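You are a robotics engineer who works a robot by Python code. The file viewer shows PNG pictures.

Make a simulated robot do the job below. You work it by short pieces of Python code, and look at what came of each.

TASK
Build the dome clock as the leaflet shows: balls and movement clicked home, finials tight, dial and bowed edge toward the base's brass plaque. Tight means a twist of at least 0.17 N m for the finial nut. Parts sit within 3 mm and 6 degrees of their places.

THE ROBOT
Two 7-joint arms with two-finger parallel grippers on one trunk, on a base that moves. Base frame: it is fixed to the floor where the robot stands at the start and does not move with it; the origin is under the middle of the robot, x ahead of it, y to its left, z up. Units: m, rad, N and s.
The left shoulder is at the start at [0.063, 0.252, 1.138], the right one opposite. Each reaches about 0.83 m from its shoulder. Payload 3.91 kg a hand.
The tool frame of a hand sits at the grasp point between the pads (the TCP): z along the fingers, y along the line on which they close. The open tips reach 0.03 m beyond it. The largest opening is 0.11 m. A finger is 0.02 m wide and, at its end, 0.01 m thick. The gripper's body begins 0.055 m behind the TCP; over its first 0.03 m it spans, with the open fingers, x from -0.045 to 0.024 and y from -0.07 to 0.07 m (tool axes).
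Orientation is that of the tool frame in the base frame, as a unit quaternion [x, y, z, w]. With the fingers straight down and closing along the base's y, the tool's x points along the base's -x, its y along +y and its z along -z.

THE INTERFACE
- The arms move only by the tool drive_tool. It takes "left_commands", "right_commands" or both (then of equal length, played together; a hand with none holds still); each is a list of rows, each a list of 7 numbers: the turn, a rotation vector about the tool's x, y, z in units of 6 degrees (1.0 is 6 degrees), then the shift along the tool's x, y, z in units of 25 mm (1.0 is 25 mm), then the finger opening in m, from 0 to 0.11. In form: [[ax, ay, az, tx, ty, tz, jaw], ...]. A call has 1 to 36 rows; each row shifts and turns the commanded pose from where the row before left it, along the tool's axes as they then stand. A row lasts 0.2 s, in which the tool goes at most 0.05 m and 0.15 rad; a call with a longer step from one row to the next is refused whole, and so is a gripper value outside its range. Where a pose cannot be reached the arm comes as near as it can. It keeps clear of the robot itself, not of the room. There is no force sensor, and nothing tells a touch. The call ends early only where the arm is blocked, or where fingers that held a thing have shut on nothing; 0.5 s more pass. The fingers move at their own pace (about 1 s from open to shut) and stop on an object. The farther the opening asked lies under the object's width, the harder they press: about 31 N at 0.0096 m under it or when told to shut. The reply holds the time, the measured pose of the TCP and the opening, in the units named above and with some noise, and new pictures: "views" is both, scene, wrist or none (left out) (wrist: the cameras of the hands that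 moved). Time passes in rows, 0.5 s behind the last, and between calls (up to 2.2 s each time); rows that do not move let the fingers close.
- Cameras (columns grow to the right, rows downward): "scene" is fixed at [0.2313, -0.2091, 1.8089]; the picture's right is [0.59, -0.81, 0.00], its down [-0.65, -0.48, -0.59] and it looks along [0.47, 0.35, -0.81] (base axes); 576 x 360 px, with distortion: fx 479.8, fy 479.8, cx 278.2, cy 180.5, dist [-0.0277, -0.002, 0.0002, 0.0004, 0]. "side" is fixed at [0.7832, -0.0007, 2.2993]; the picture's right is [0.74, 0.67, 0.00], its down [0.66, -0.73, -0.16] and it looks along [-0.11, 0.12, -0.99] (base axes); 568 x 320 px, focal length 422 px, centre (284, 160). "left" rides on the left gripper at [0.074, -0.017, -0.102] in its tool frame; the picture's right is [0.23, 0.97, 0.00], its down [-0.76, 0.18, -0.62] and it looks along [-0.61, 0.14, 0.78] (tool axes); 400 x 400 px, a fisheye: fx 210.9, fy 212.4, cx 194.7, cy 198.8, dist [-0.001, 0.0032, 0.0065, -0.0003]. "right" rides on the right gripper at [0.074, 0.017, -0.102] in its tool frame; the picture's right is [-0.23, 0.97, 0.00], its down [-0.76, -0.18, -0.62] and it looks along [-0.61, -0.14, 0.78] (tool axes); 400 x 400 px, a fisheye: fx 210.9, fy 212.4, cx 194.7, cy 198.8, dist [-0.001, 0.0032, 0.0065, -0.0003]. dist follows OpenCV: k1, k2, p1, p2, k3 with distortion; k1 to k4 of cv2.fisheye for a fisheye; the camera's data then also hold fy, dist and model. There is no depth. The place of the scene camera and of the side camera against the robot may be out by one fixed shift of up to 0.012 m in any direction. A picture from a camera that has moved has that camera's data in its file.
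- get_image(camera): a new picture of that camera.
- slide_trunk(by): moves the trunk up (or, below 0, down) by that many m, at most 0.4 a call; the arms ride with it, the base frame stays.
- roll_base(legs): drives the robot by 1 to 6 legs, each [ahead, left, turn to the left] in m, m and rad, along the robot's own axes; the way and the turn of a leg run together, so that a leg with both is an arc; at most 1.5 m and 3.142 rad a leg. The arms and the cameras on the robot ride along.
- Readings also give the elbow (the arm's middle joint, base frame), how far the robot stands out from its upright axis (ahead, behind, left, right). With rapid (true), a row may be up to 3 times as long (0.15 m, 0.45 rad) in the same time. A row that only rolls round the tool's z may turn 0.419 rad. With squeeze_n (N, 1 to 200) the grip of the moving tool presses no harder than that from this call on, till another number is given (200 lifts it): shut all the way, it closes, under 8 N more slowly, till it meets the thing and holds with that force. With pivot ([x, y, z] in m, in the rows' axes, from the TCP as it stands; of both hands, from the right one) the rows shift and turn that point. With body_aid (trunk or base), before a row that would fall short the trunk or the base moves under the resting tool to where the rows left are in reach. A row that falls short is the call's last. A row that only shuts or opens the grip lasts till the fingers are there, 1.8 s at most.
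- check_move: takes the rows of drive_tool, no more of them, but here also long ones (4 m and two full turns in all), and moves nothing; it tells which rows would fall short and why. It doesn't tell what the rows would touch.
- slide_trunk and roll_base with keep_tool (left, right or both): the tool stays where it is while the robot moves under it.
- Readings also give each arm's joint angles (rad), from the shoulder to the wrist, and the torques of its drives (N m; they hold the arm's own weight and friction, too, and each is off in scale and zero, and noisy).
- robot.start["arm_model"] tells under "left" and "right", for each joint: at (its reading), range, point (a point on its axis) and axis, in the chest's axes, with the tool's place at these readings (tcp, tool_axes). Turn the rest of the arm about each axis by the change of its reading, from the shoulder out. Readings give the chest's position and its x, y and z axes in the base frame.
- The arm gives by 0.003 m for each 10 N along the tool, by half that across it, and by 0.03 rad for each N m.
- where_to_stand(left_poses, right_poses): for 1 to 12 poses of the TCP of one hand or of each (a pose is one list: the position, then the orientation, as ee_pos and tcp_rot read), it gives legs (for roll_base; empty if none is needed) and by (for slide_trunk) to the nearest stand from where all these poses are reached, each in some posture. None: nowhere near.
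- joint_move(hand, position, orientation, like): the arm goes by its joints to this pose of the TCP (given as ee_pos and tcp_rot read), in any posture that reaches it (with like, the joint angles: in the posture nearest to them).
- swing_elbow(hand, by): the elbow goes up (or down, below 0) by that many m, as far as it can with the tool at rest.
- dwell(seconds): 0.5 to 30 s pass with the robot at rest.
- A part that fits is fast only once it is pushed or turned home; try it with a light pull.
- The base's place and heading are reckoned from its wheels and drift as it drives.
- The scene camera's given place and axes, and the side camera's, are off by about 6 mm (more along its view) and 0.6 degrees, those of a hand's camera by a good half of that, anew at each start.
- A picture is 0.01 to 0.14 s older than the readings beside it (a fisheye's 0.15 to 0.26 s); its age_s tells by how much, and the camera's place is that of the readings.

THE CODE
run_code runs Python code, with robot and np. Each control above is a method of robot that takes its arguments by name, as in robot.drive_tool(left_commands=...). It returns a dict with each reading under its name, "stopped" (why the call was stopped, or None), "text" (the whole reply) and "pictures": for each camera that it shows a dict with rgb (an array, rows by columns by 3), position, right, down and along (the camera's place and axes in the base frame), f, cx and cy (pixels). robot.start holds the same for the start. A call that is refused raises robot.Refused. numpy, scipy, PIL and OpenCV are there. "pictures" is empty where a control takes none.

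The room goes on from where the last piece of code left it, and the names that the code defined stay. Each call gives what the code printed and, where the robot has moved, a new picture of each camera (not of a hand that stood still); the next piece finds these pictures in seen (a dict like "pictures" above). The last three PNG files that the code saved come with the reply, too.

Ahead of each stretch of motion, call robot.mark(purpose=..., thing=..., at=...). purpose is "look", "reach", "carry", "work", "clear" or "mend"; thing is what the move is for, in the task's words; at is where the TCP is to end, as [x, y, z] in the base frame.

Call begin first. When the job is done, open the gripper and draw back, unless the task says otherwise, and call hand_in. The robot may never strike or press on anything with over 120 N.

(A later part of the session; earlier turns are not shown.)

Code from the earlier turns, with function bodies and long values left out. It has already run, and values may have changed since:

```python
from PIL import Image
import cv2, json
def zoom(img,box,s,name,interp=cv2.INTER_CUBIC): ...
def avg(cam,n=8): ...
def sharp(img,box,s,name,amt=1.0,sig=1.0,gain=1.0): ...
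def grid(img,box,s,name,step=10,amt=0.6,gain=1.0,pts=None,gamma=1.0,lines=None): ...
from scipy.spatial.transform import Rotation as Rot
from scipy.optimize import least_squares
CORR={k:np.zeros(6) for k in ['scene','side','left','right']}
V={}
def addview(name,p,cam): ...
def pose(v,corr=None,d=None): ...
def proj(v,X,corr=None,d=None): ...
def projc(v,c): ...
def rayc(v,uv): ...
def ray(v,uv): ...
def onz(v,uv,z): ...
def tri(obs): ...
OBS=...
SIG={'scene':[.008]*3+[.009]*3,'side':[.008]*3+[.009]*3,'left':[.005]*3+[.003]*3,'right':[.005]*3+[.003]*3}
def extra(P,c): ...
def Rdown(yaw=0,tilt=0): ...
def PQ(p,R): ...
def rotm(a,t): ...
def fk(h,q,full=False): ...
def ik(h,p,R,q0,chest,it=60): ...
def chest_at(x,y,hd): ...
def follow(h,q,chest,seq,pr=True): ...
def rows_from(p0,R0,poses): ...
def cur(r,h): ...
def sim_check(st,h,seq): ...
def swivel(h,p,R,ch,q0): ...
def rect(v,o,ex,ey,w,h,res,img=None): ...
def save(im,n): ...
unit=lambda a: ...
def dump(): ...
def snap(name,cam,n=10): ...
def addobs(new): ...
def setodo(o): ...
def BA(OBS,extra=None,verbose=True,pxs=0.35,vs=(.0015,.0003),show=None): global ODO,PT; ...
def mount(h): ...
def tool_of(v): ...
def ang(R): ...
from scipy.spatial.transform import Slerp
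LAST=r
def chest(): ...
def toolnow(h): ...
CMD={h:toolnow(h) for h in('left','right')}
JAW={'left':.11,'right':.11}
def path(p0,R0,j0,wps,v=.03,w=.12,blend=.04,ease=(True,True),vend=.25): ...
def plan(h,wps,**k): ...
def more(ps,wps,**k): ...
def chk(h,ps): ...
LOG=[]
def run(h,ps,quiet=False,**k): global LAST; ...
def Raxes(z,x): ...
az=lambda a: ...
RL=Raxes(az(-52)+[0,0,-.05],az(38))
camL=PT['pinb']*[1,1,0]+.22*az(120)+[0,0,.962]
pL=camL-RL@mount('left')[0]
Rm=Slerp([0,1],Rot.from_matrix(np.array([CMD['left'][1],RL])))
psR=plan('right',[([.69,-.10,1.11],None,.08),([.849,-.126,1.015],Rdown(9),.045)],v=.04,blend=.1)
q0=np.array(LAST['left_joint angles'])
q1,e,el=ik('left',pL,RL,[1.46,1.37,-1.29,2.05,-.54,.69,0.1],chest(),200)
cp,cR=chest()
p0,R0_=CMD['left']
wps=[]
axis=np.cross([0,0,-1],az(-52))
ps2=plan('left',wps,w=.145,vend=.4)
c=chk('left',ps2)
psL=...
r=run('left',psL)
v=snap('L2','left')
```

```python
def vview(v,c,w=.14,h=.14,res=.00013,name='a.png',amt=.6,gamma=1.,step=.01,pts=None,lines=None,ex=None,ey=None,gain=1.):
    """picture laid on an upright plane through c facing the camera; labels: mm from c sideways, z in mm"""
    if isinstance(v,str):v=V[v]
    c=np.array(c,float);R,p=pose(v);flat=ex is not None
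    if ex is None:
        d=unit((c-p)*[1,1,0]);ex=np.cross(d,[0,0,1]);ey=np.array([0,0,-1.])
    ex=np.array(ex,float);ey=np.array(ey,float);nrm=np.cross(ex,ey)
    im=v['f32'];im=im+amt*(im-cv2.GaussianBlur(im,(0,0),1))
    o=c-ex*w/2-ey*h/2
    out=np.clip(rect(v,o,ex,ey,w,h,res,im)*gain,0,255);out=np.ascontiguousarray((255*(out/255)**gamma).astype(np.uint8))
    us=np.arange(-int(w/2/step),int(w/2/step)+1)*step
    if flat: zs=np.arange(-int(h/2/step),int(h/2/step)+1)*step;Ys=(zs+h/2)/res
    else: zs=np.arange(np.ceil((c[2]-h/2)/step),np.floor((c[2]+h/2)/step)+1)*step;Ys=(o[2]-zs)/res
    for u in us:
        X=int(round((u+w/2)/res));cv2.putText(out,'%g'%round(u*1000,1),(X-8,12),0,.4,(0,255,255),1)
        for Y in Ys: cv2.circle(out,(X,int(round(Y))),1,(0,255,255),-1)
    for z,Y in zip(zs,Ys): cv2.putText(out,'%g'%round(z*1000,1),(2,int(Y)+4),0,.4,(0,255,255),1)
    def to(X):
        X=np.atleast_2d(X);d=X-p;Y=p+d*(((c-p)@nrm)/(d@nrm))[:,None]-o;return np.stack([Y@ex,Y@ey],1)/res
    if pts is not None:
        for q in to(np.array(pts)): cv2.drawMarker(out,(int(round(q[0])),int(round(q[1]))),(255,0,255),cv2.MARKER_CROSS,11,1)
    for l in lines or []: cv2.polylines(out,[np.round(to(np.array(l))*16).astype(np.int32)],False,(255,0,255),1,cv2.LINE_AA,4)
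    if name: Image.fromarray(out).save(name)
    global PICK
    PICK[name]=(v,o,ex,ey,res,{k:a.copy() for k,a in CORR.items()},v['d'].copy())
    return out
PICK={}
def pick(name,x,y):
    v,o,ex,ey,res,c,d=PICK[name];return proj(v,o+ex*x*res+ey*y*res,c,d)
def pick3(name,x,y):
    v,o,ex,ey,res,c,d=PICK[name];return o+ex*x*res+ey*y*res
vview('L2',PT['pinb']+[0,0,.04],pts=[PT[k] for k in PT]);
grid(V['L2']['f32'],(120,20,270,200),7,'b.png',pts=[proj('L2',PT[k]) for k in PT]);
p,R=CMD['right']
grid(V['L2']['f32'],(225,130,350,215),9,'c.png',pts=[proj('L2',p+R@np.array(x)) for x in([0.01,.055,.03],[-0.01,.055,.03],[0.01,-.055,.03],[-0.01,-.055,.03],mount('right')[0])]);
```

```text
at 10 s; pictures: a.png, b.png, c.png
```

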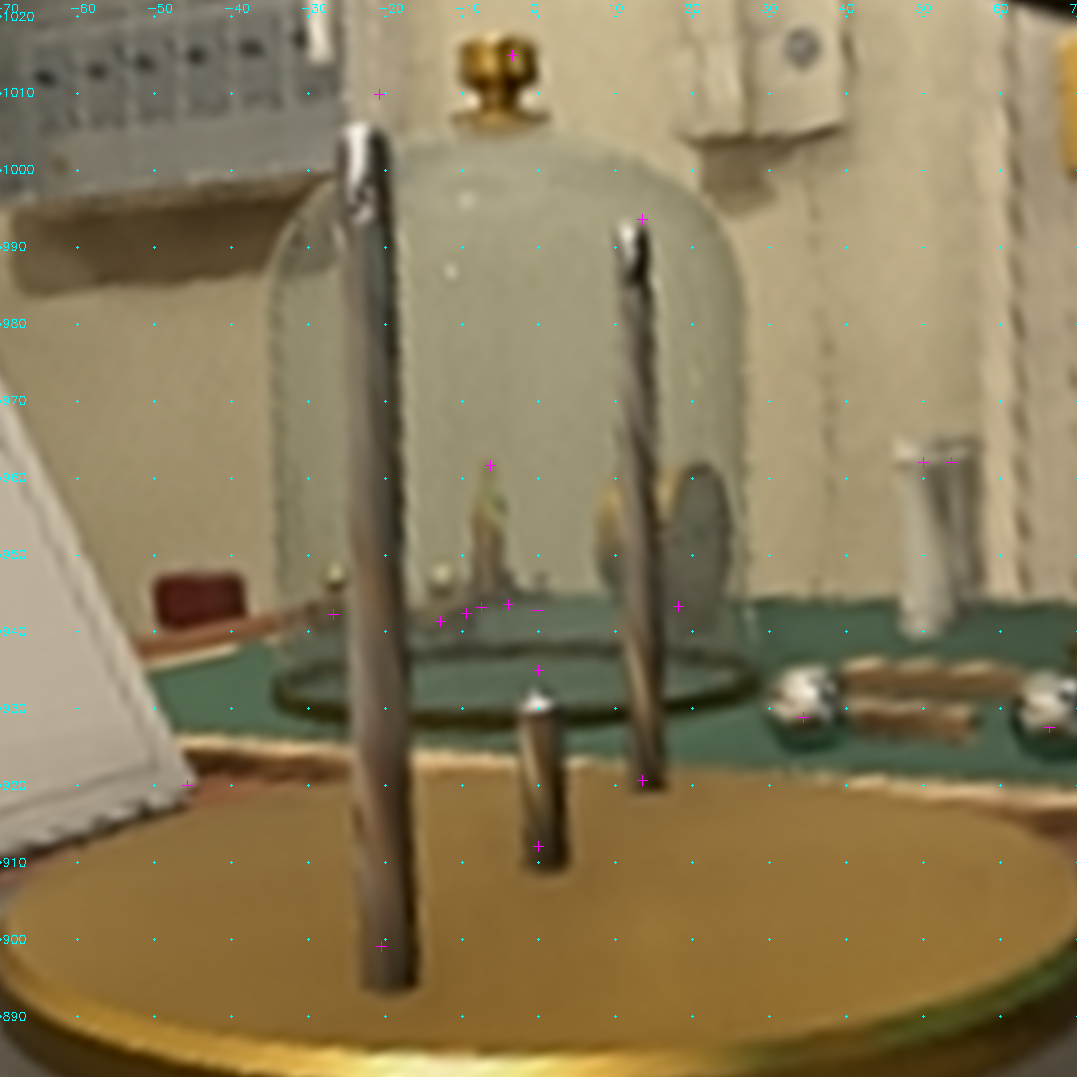

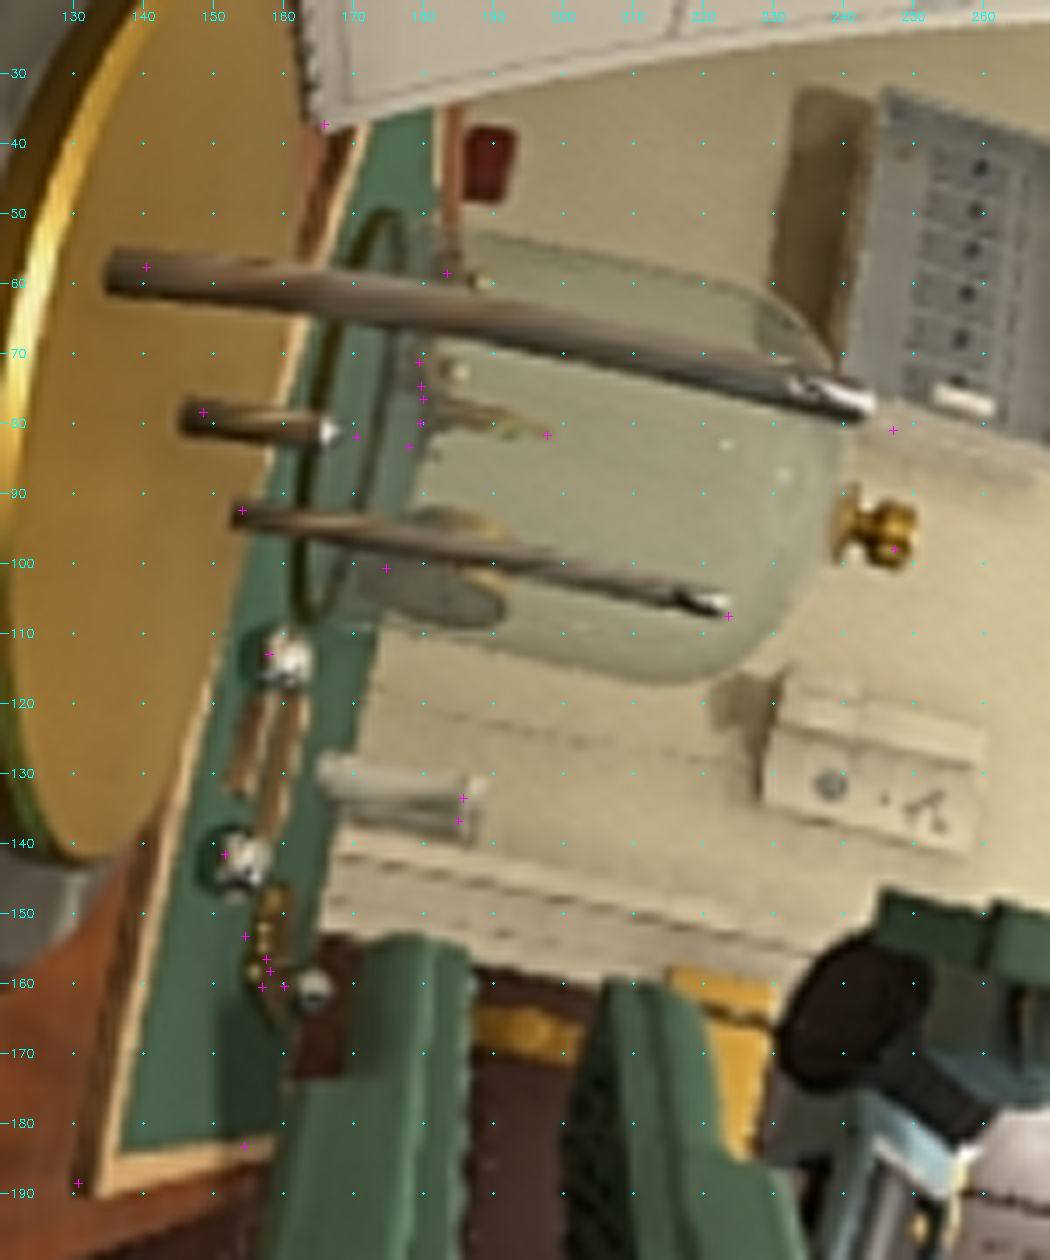

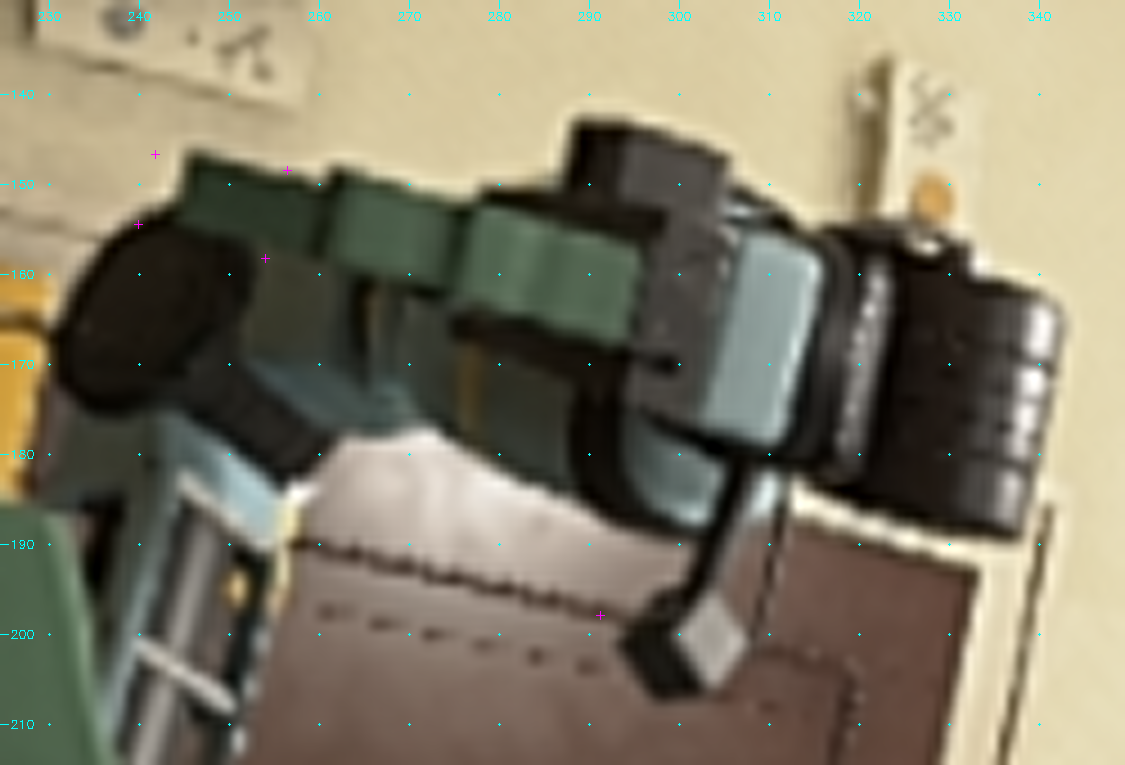

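```python
addobs({'L2':{'rodLt':pick('a.png',363,124),'rodLb':pick('a.png',389,986),'rodRt':pick('a.png',632,222),'rodRb':pick('a.png',647,789),'pint':pick('a.png',540,695),'pinb':pick('a.png',545,866),'ballB':pick('a.png',806,706),'ballA':(153.6,142.8),'trayNL':(133.6,190.5),'pil1':pick('a.png',921,441),'leafNR':pick('a.png',199,785),'knob':pick('a.png',497,37),'ballC':(163.8,160.7)}})
FIX=[('L2',p+R@np.array([0,.06,.03]),(261,153.2),.8),('L2',p+R@np.array([0,-.06,.03]),(245.1,150.3),.8)]
extra0=extra
def extra(P,c):
    r=extra0(P,c)
    for v,X,uv,sg in FIX: r+=list((proj(v,X,c)-uv)/sg)
    return r
for h in('left','right'): SIG[h]=[.012]*3+[.003]*3
s=BA(OBS,extra0,vs=(.001,.0003))
for v,X,uv,sg in FIX: print(proj(v,X)-uv)
```

```text
odo [-0.0019 -0.0024  0.0024] cost 65.29490568032196
scene [-0.0039  0.0073 -0.0003 -0.012   0.0122 -0.0071] [0.0036 0.0036 0.0025 0.0041 0.004  0.0039]
side [ 0.0004 -0.0035  0.0173 -0.0096  0.0034  0.001 ] [0.0034 0.0039 0.0027 0.0055 0.0049 0.005 ]
left [-0.015  -0.0194  0.0152  0.0032 -0.0032  0.0021] [0.0026 0.0021 0.0022 0.0016 0.0013 0.0014]
right [-0.0038 -0.006   0.0045  0.0001  0.0001 -0.0002] [0.0028 0.0025 0.0024 0.0021 0.0013 0.0018]
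L0 [ 1.1  0.6 -0.4 -0.1 -0.  -0.1]
L1 [-0.4  1.  -0.3  0.1  0.   0.1]
L2 [-0.7 -2.3  0.8  0.  -0.  -0. ]
R0 [-0.3  0.4  1.6  0.1  0.1 -0.1]
R1 [ 0.3 -0.4 -1.5 -0.1 -0.1  0.1]
trayNL [0.4493 0.1632 0.889 ] [0.9 1.9 1.9] D0(0.0,0.0) L0(-0.8,-0.1) R0(0.5,0.1) R1(0.3,-0.2) L2(-0.4,-0.3)
trayNR [ 0.4769 -0.2374  0.8895] [1.7 3.  2.1] D0(0.5,-0.1) R0(-0.2,-0.2) R1(-0.0,0.2)
trayFR [ 0.8972 -0.2088  0.8891] [2.2 3.3 2.1] D0(-0.0,-0.1) S0(0.1,-0.0)
trayFL [0.8699 0.1902 0.8891] [1.9 2.2 2.1] D0(-0.3,0.0) S0(0.4,-0.4) R1(0.3,-0.3)
ballA [0.5448 0.124  0.9003] [1.  2.  1.8] D0(-0.1,0.3) S0(-0.0,-0.1) L0(-0.1,-0.2) R0(-0.1,0.3) R1(0.3,-0.2) L2(-0.1,-0.1)
ballB [0.6011 0.1338 0.8997] [1.  2.  1.8] D0(0.1,-0.4) S0(-0.3,-0.2) L0(-0.4,-0.3) R0(0.3,0.1) R1(-0.2,0.1) L1(0.0,0.4) L2(0.1,0.3)
ballC [ 0.5496 -0.1481  0.9003] [1.4 2.8 1.9] D0(-0.1,0.0) L0(0.1,0.2) R0(0.1,0.1) R1(-0.1,0.1) L2(-0.6,0.5)
ballD [ 0.7552 -0.1336  0.9007] [1.7 2.9 1.9] D0(-0.1,0.1) S0(0.3,0.2) L0(0.7,-0.2) R1(0.1,-0.1)
pil1 [ 0.6373 -0.0909  0.9617] [1.4 2.6 1.8] D0(-0.1,-0.1) S0(-0.1,0.1) L0(0.2,0.3) R1(-0.1,0.1) L2(-0.0,0.1)
pil2 [ 0.6405 -0.141   0.9617] [1.5 2.8 1.8] D0(0.0,-0.0) S0(0.0,0.1) L0(0.2,-0.0) R1(-0.1,0.0)
plH1 [ 0.5457 -0.0107  0.8942] [1.2 2.3 2. ] D0(0.0,0.0) S0(-0.1,0.1) L0(-0.2,-0.0) R1(0.1,0.1)
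plH2 [ 0.5415 -0.1071  0.8942] [1.4 2.6 1.9] D0(0.0,0.1) L0(0.0,0.1) R0(0.1,-0.2) R1(-0.1,0.0)
plP1 [ 0.5444 -0.047   0.9   ] [1.3 2.4 1.9] D0(0.3,0.0) L0(-0.1,-0.0) R0(-0.1,-0.1) R1(0.1,0.0)
plP2 [ 0.5437 -0.0712  0.8999] [1.4 2.5 1.9] D0(-0.1,0.2) L0(-0.1,-0.0) R0(0.2,-0.0)
rodRt [0.5731 0.2838 0.9977] [0.9 1.7 1.7] D0(0.2,0.2) S0(-0.0,0.2) L0(-0.1,0.3) R1(-0.0,-0.3) L1(-0.1,0.3) L2(-0.5,0.3)
rodRb [0.5731 0.2836 0.9099] [0.9 1.7 1.8] D0(0.2,-0.3) S0(-0.1,0.1) L0(0.1,-0.3) R1(-0.0,0.0) L1(0.2,0.6) L2(-0.1,0.0)
rodLt [0.558  0.3791 0.9974] [0.9 1.5 1.7] D0(0.1,-0.0) L0(-0.0,0.5) R1(-0.3,-0.1) L1(-0.1,-0.5) L2(0.1,0.3)
rodLb [0.5578 0.3788 0.9093] [0.9 1.5 1.8] D0(-0.1,-0.1) L0(0.3,0.1) R1(-0.2,0.0) L1(0.2,-0.1) L2(0.2,-0.3)
pint [0.5655 0.3313 0.9321] [0.9 1.6 1.7] S0(0.5,-0.1) L0(0.0,-0.2) R1(-0.0,-0.2) L1(0.2,-0.5) L2(0.2,-0.1)
pinb [0.5654 0.3312 0.9097] [0.9 1.6 1.8] D0(0.1,-0.1) S0(0.2,0.3) L0(0.4,-0.0) R1(-0.0,-0.0) L1(-0.1,0.4) L2(-0.0,-0.1)
leafNR [0.724  0.213  0.8858] [1.3 1.9 1.9] D0(-0.5,-0.1) S0(-0.5,0.1) L0(0.1,-0.5) R0(-0.4,0.5) R1(-0.2,0.3) L1(0.2,-0.2) L2(0.4,-0.4)
leafTR [0.8751 0.2211 1.1507] [2.  2.3 2.4] D0(0.0,-0.1) S0(0.0,0.0)
knob [0.716  0.0762 1.0858] [1.4 2.3 1.9] D0(0.0,-0.1) S0(0.0,-0.3) L2(-0.4,0.2)
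fin1 [ 0.8087 -0.0306  0.9001] [1.9 2.7 2.6] D0(-0.1,-0.0) S0(0.0,-0.1)
fin2 [ 0.8616 -0.034   0.9002] [2.  2.8 2.6] D0(0.1,-0.1) S0(0.0,0.1)
penA [ 0.8231 -0.1339  0.8963] [2.  3.  2.4] D0(0.0,0.0) S0(-0.0,0.0)
penB [ 0.8434 -0.1067  0.8962] [2.  3.  2.4] D0(-0.0,0.0) S0(-0.0,-0.0)
penC [ 0.8504 -0.1549  0.8962] [2.1 3.1 2.4] D0(-0.0,-0.0) S0(0.0,-0.0)
penT [ 0.8446 -0.1291  0.9604] [2.4 3.1 3. ] D0(-0.3,1.0) S0(-0.5,-0.1)
[-1.5512 -1.4586]
[-1.3936 -1.6601]
at 10 s; pictures: none, as the robot has not moved
```

```python
def toolview(v,name,corr=np.zeros(6),xpl=.024,y=(-.085,.085),z=(-.11,.035),res=.00015,gamma=.6,pts=None):
    if isinstance(v,str):v=V[v]
    mp,mR=mount(v['cam']);mp=mp+mR@corr[3:];mR=mR@Rot.from_rotvec(corr[:3]).as_matrix()
    Y,Z=np.meshgrid(np.arange(*y,res),np.arange(z[1],z[0],-res));X=np.stack([Y*0+xpl,Y,Z],-1)
    uv=projc(v,(X-mp)@mR).astype(np.float32)
    o=cv2.remap(v['f32'],uv[...,0],uv[...,1],cv2.INTER_CUBIC);o=np.ascontiguousarray((255*(np.clip(o,0,255)/255)**gamma).astype(np.uint8))
    for a in np.arange(np.ceil(y[0]*100),y[1]*100)/100:
        cv2.putText(o,'%d'%round(a*1000),(int((a-y[0])/res)-8,12),0,.4,(0,255,255),1)
        for b in np.arange(np.ceil(z[0]*100),z[1]*100)/100: cv2.circle(o,(int(round((a-y[0])/res)),int(round((z[1]-b)/res))),1,(0,255,255),-1)
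    for b in np.arange(np.ceil(z[0]*100),z[1]*100)/100: cv2.putText(o,'%d'%round(b*1000),(2,int((z[1]-b)/res)+4),0,.4,(0,255,255),1)
    Image.fromarray(o).save(name)
toolview('L1','a.png',xpl=.01);toolview('L2','b.png',xpl=.01);toolview('R1','c.png',xpl=.01)
```

```text
at 10 s; pictures: a.png, b.png, c.png
```

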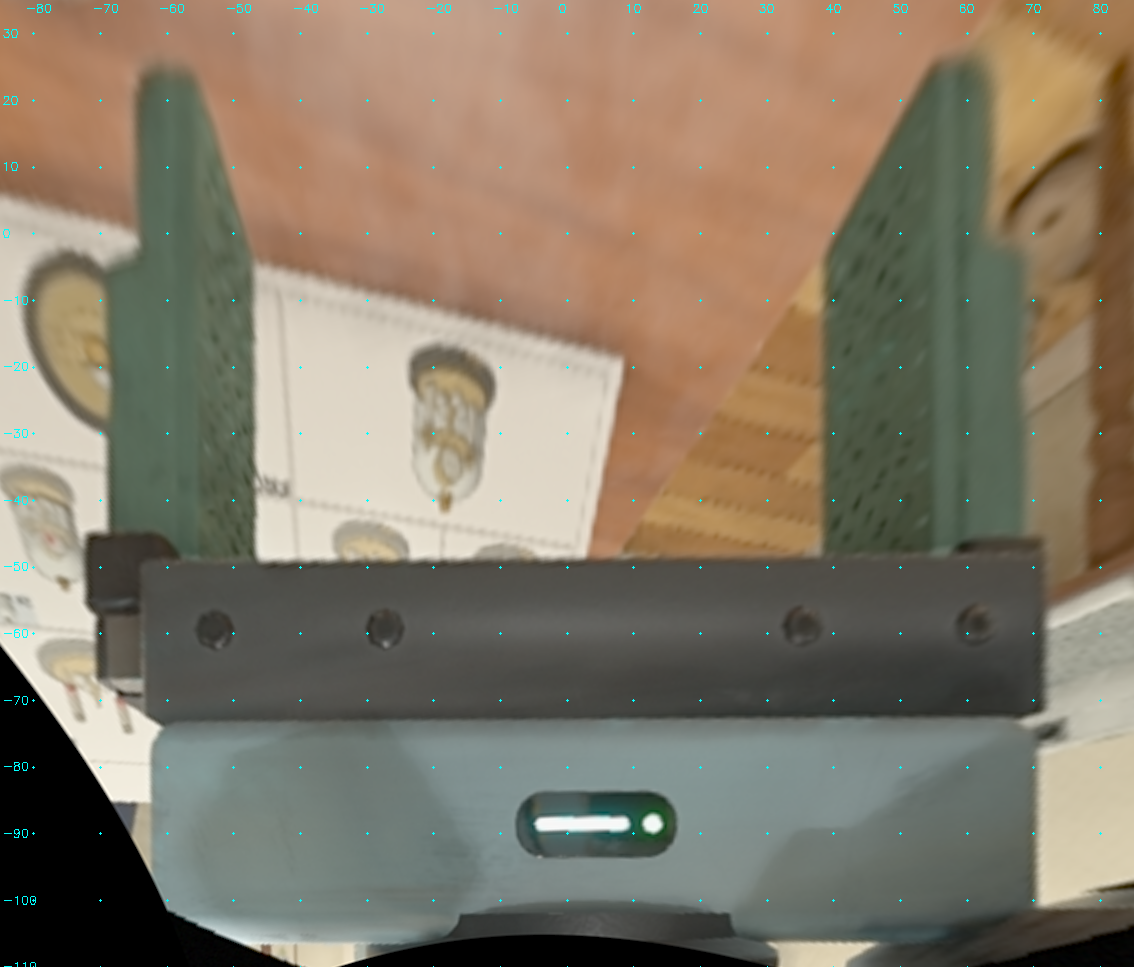

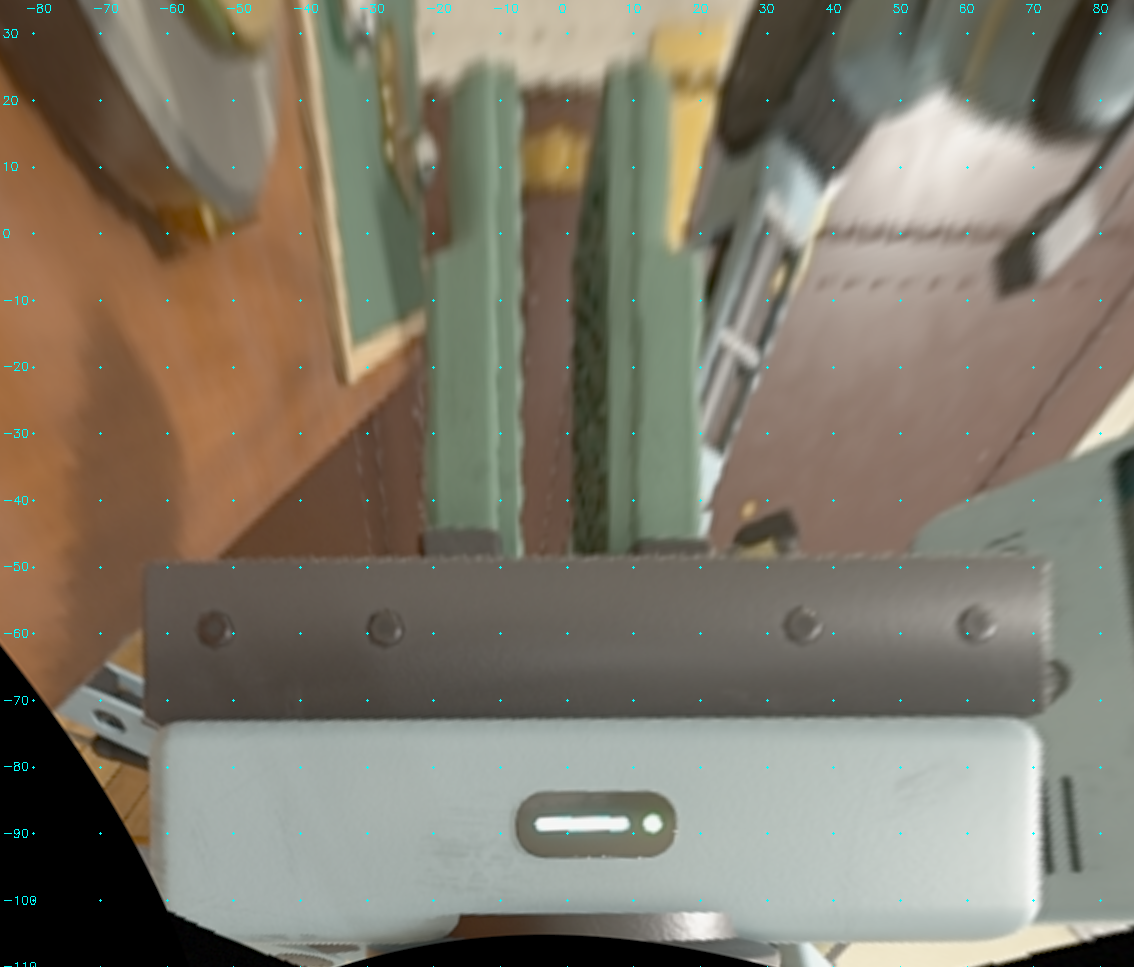

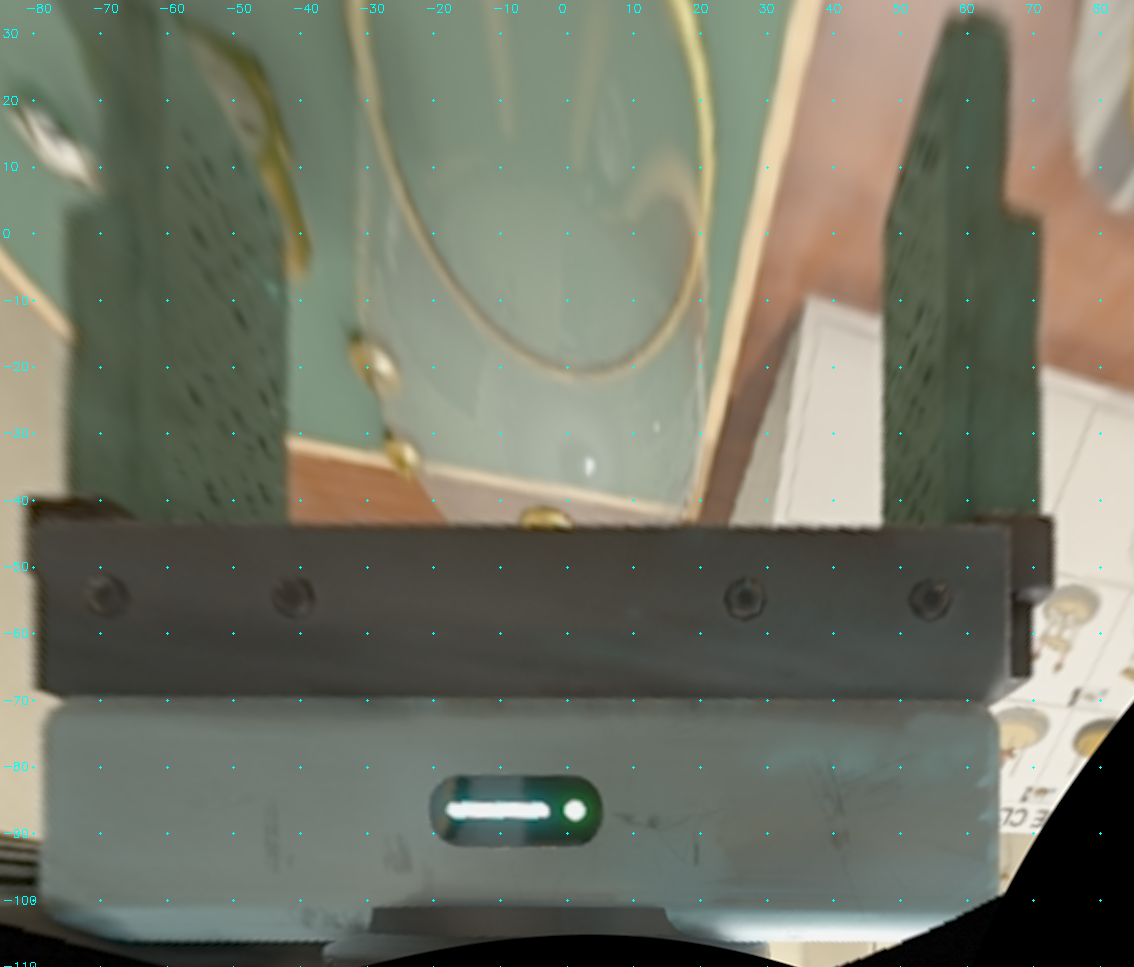

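```python
from scipy.ndimage import map_coordinates,gaussian_filter1d
def sample(v,uv):
    im=v['f32'];sh=uv.shape[:-1];u=uv.reshape(-1,2)
    if 'spl' not in v:
        from scipy.ndimage import spline_filter
        v['spl']=[spline_filter(im[...,k].astype(np.float64),3).astype(np.float32) for k in range(3)]
    return np.stack([map_coordinates(v['spl'][k],[u[:,1],u[:,0]],order=3,prefilter=False,mode='nearest') for k in range(3)],-1).reshape(*sh,3)
def edges(v,uv,nrm,rng=2.,wt=None):
    t=np.arange(-rng-.2,rng+.21,.1);S=sample(v,uv[:,None]+t[None,:,None]*nrm[:,None])
    G=np.gradient(S,t,axis=1);g=np.linalg.norm(G,axis=2) if wt is None else G@np.array(wt,float)
    i=(g*np.exp(-.5*(t/(1.3*rng))**2)).argmax(1);a=np.arange(len(i))
    for k in range(10):
        i=np.clip(i,1,len(t)-2);i=i+(g[a,i+1]>g[a,i]).astype(int)-(g[a,i-1]>g[a,i]).astype(int)
    ok=(i>0)&(i<len(t)-1);i=np.clip(i,1,len(t)-2)
    d=(g[a,i-1]-g[a,i+1])/(2*(g[a,i-1]-2*g[a,i]+g[a,i+1])-1e-9)
    return uv+nrm*(t[i]+.1*np.clip(d,-1,1))[:,None],g[a,i]*ok
def normals(uv):
    T=np.gradient(uv,axis=0);T/=np.linalg.norm(T,axis=1,keepdims=True)+1e-12;return np.stack([T[:,1],-T[:,0]],1)
def fitedges(model,x0,sig,rngs=(3,2,1.2,1),gmin=8,extra=None,pxs=.3,verbose=True,mask=None):
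    """model(x)-> list of (view,uv[,wt]); priors sig about x0"""
    x=np.array(x0,float);x0=x.copy();sig=np.array(sig,float)
    for rg in rngs:
        D=[]
        for c in model(x):
            v=V[c[0]] if isinstance(c[0],str) else c[0];n=normals(c[1]);e,g=edges(v,c[1],n,rg,c[2] if len(c)>2 else None)
            w=np.clip((g-gmin)/gmin,0,1)
            if mask: w=w*mask(c[0],c[1])
            D.append((e,n,w))
        def f(x):
            r=[((c[1]-e)*n).sum(1)*w/pxs for c,(e,n,w) in zip(model(x),D)]+[(x-x0)/sig]
            if extra:r.append(np.array(extra(x)).ravel())
            return np.concatenate(r)
        s=least_squares(f,x,loss='cauchy' if rg<=1.5 else 'soft_l1',f_scale=1.5,x_scale=sig,max_nfev=30);x=s.x
    sd=np.sqrt(np.diag(np.linalg.inv(s.jac.T@s.jac+np.diag(.01/sig**2))))
    global FITD;FITD=D
    if verbose: print('edge res',' '.join('%.2f/%.2f(%d)'%(np.median(((c[1]-e)*n).sum(1)[w>.5]),np.std(((c[1]-e)*n).sum(1)[w>.5]),(w>.5).sum()) if (w>.5).any() else '-' for c,(e,n,w) in zip(model(x),D)))
    return x,sd
def seg(a,b,n=15): return np.linspace(np.array(a,float),np.array(b,float),n)
def projt(v,X,c):
    if isinstance(v,str):v=V[v]
    mp,mR=mount(v['cam']);return projc(v,(np.asarray(X)-mp-mR@c[3:])@(mR@Rot.from_rotvec(c[:3]).as_matrix()))
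def tv2uv(v,px,py): return projt(v,[.01,-.085+px*.00015,.035-py*.00015],np.zeros(6))
SCR={'L1':[tv2uv('L1',*a) for a in[(214,629),(385,628),(803,625),(976,623)]],'R1':[tv2uv('R1',*a) for a in[(107,596),(293,597),(746,598),(931,599)]]}
def gmodel(x,views):
    out=[];a,t1,t2,zb,zk,ao=x[12:18]
    for n,w,sides in views:
        c=x[:6] if V[n]['cam']=='left' else x[6:12];yc=-.017 if V[n]['cam']=='left' else .017
        for s in sides:
            y=s*w/2
            out.append((n,projt(n,seg([-a if s*(y-yc)>0 else a,y,.02],[-a if s*(y-yc)>0 else a,y,-.022],20),c)))
            if s*(y+s*t1-yc)>0:
                out.append((n,projt(n,seg([ao,y+s*t1,.022],[ao,y+s*t1,.007],8),c)))
                out.append((n,projt(n,seg([ao,y+s*t2,-.005],[ao,y+s*t2,-.04],20),c)))
            if s*(y-yc)>.02: out.append((n,projt(n,seg([.007,y,.03],[-.007,y,.03],12),c)))
        out.append((n,projt(n,seg([.024,-.045,zb],[.024,.045,zb],40),c)))
        out.append((n,projt(n,seg([.024,-.04,zk],[.024,.04,zk],40),c)))
    return out
def gextra(x):
    xs,y1,y2,zs=x[18:22];X=np.array([[xs,y,zs] for y in(-y2,-y1,y1,y2)])
    return np.r_[(projt('L1',X,x[:6])-SCR['L1']).ravel()/.3,(projt('R1',X,x[6:12])-SCR['R1']).ravel()/.3]
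GV=[('L0',.11,(-1,1)),('L1',.11,(-1,1)),('L2',.0122,(-1,1)),('R0',.11,(-1,1)),('R1',.11,(-1,1))]
gx0=np.r_[0,0,0,mount('left')[1].T@[0,0,.004],0,0,0,mount('right')[1].T@[-.0043,.0007,.0055],.01,.0093,.0138,-.0585,-.0775,.01,.024,.0245,.0445,-.066]
gsig=np.r_[[.006]*3,[.003]*3,[.006]*3,[.003]*3,.0003,.001,.001,.003,.003,.0005,.001,.003,.003,.003]
gx,gsd=fitedges(lambda x:gmodel(x,GV),gx0,gsig,rngs=(8,5,3,2,1.2),extra=gextra)
print(gx,gsd)
for h,c in(('left',gx[:6]),('right',gx[6:12])): print(h,mount(h)[0]+mount(h)[1]@c[3:])
print(gextra(gx)*.3)
toolview('L2','a.png',gx[:6],xpl=.01);toolview('R1','b.png',gx[6:12],xpl=.01)
grid(V['R0']['f32'],(20,110,390,320),3,'c.png',step=20,lines=[c[1] for c in gmodel(gx,GV) if c[0]=='R0'],gamma=.6);
```

```text
edge res 0.02/0.27(20) 0.01/0.23(8) -0.05/0.36(19) 0.21/0.40(10) 0.10/0.21(20) 0.07/0.38(8) -0.09/0.21(20) 0.12/0.18(12) 0.01/0.43(40) 0.05/0.16(40) 0.12/0.19(20) 0.02/0.23(8) -0.02/0.35(19) 0.22/0.15(12) 0.09/0.16(20) -0.05/0.37(7) 0.02/0.47(18) 0.07/0.18(12) 0.07/0.46(39) 0.05/0.16(40) 0.02/0.33(19) -0.34/0.43(20) -0.48/0.27(8) -0.18/0.56(14) -0.25/0.51(12) -0.41/0.60(38) -0.01/0.16(40) 0.01/0.12(20) 0.08/0.41(8) 0.11/0.36(20) 0.02/0.13(12) -0.06/0.22(20) 0.05/0.30(8) -0.04/0.39(20) 0.10/0.24(12) 0.03/0.35(32) 0.01/0.15(40) -0.06/0.15(20) -0.24/0.31(5) 0.04/0.24(19) 0.09/0.42(9) -0.10/0.11(20) 0.04/0.29(8) -0.02/0.35(20) 0.02/0.16(12) 0.00/0.33(32) -0.01/0.15(40)
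[-0.002   0.0058  0.0026 -0.0003 -0.004   0.0034  0.0015 -0.0022 -0.0029  0.0016 -0.0007  0.0052  0.0079  0.0094  0.014  -0.0546 -0.0738  0.0109  0.0231
  0.0254  0.0463 -0.0621] [0.0017 0.0011 0.0006 0.0001 0.0003 0.0001 0.0016 0.0013 0.0006 0.0002 0.0002 0.0001 0.0002 0.0001 0.0001 0.0002 0.0002 0.0003 0.0003 0.0002 0.0002 0.0002]
left [ 0.0749 -0.0178 -0.097 ]
right [ 0.071   0.0183 -0.0977]
[ 0.16   -0.3391  0.4075 -0.2848  0.3821 -0.0664 -0.0244  0.2045  0.0611  0.0875  0.0545  0.0151  0.1023  0.2258  0.1712  0.0942]
at 10 s; pictures: a.png, b.png, c.png
```

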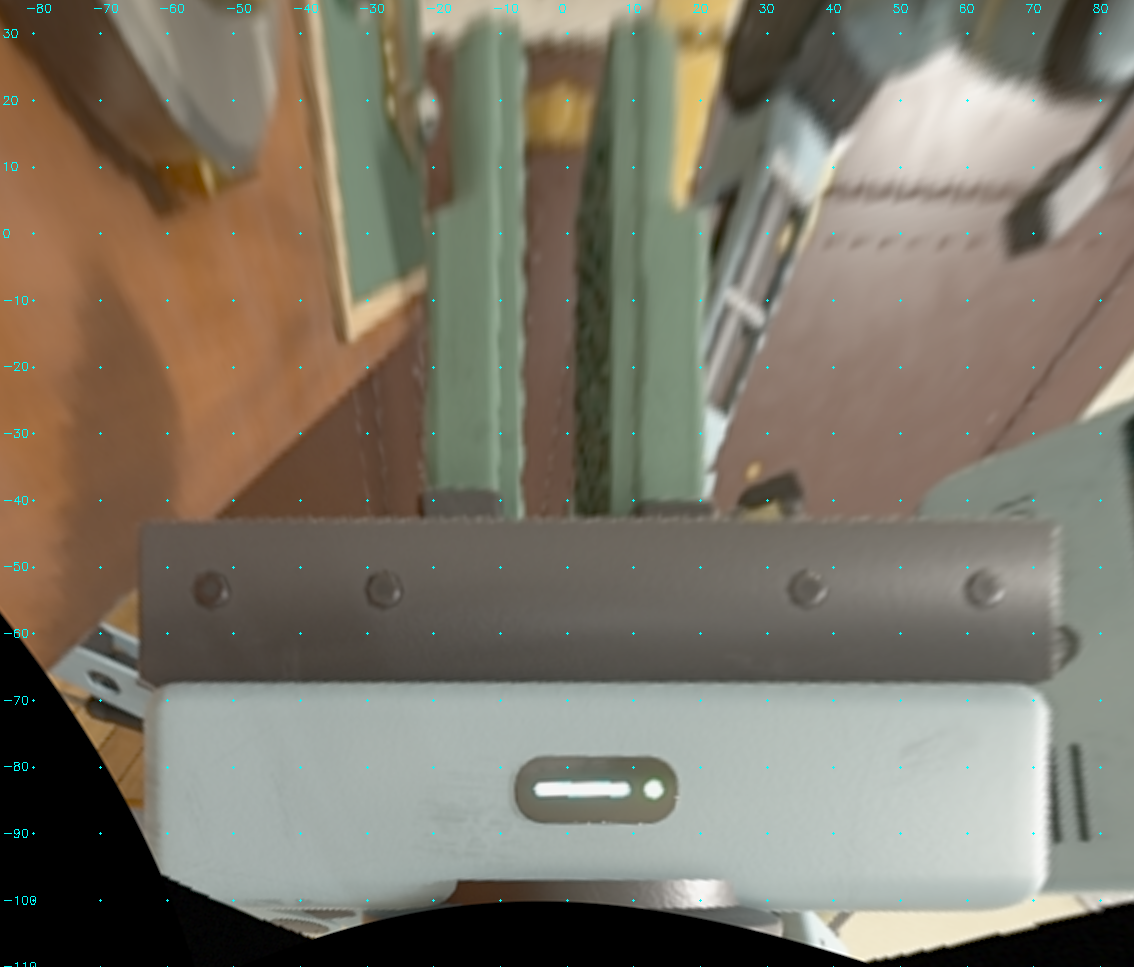

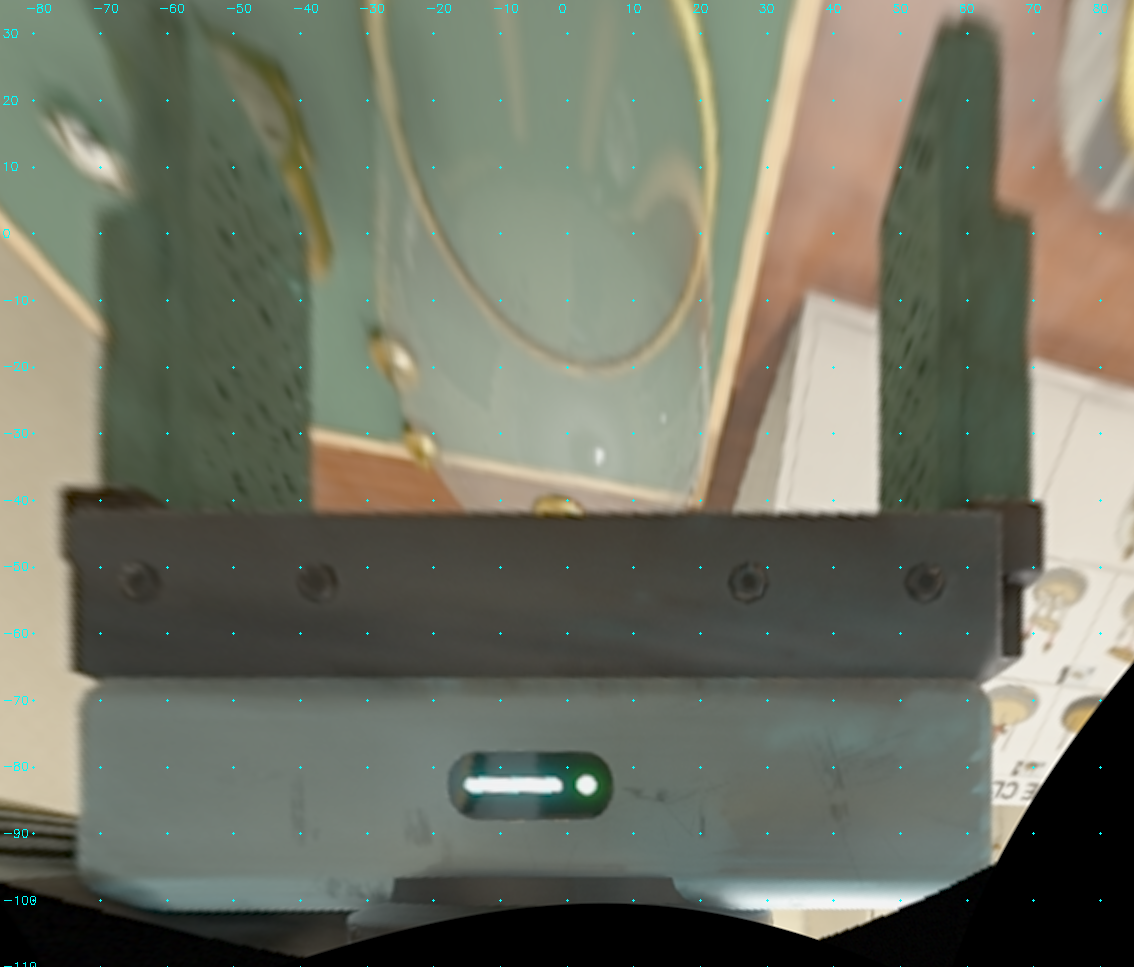

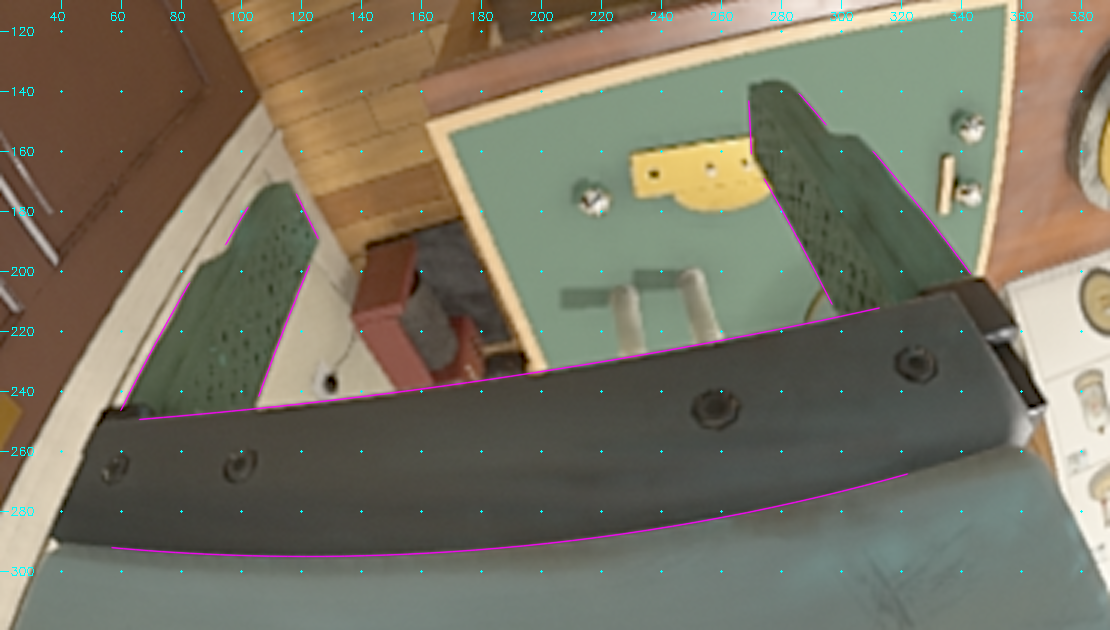

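```python
def tagview(n,r):
    h=V[n]['cam'];V[n]['q']=np.array(r[h+'_joint angles']);V[n]['tau']=np.array(r[h+'_joint torques']);V[n]['chest']=(np.array(r['chest position']),np.array(r['chest axes']).T);V[n]['jaw']=r[h+'_gripper_width'];V[n]['read']=cur(r,h)
for n in('L0','R0','L1','R1'): tagview(n,robot.start)
for n in('L1','R1'): V[n]['chest']=chest()
tagview('L2',LAST)
snap_=snap
def snap(name,cam,n=8):
    v=snap_(name,cam,n)
    if cam in('left','right'):tagview(name,LAST)
    return v
psR=plan('right',[([.69,-.10,1.11],None,.08),([.845,-.128,1.015],Rdown(8),.05)],v=.04,blend=.1)
robot.mark(purpose="reach",thing="pendulum",at=[.847,-.128,.95])
r=run('right',psR)
v=snap('R2','right')
grid(v['f32'],(0,0,400,270),3,'a.png',step=20,pts=[proj('R2',PT[k]) for k in PT]);
```

```text
right t 13.6 stop None tcp [ 0.8437 -0.1283  1.0138] err mm [-1.3 -0.3 -1.2] rot err [-0.1 -1.6  1.1] read-cam [-1.1  1.5  0.5] jaw 0.0495
   q [2.15, 0.867, -1.543, 1.148, 1.59, -1.702, 0.401] tau [16.76, 0.41, 6.85, 1.03, 0.0, 0.27, 0.15] elbow [0.5654, -0.2581, 1.1624] chest [0.1963, 0.1469, 1.145]
at 14 s; pictures: scene, right, side, a.png
```

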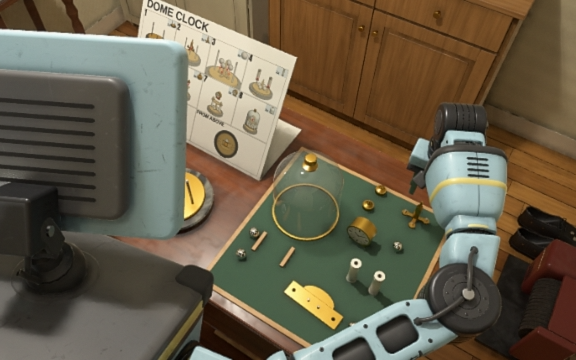

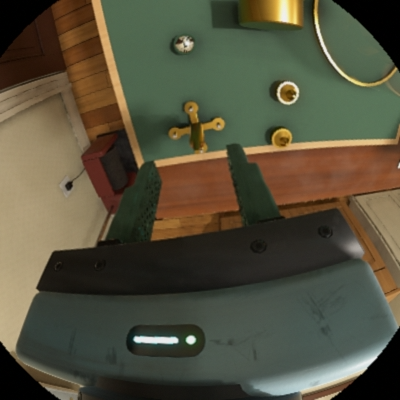

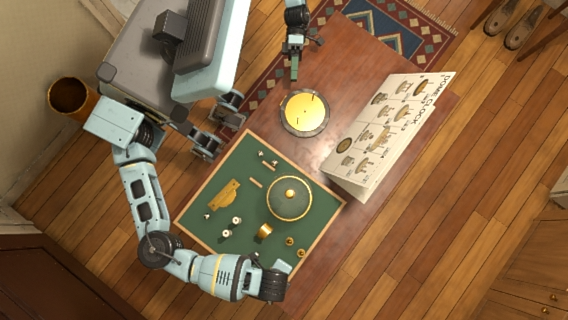

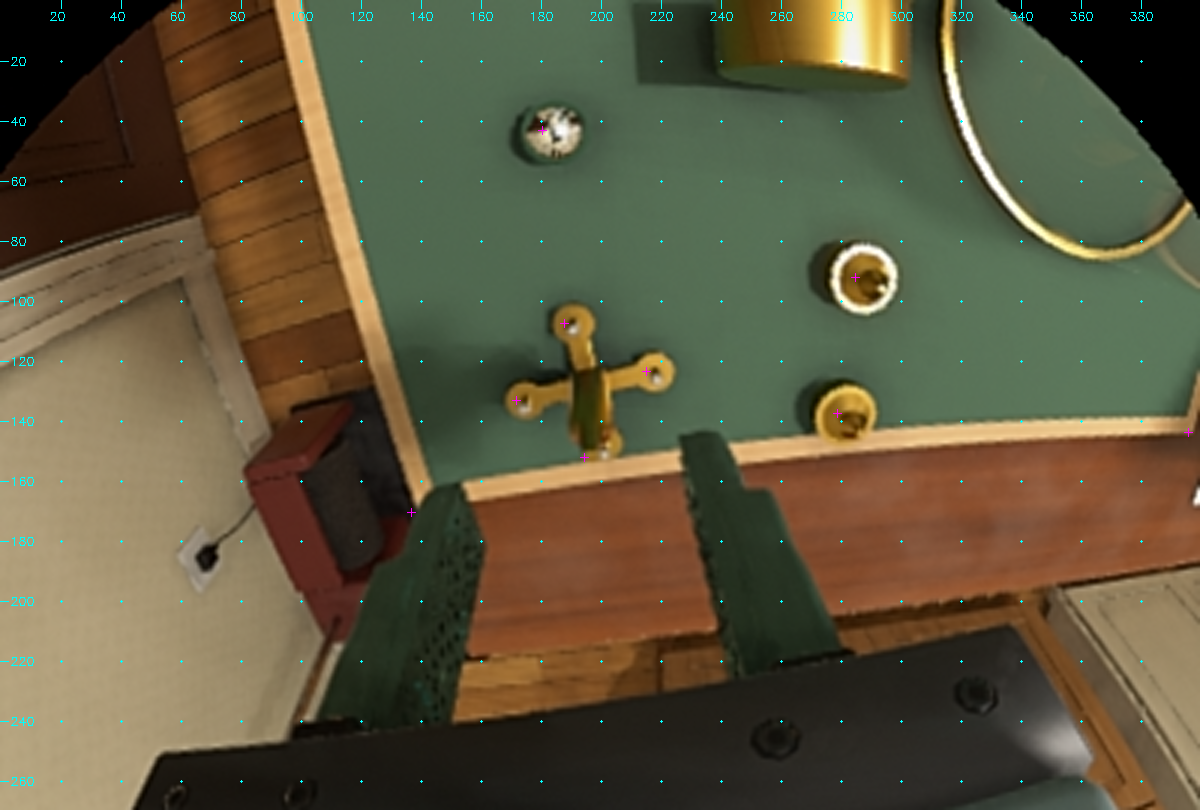

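```python
snap('S1','scene');snap('D1','side');snap('L3','left')
grid(V['R2']['f32'],(155,90,240,170),13,'a.png',gamma=.75);
grid(V['R2']['f32'],(245,70,330,160),12,'b.png',gamma=.8);
grid(V['S1']['f32'],(205,195,440,360),5,'c.png');
```

```text
at 14 s; pictures: a.png, b.png, c.png
```

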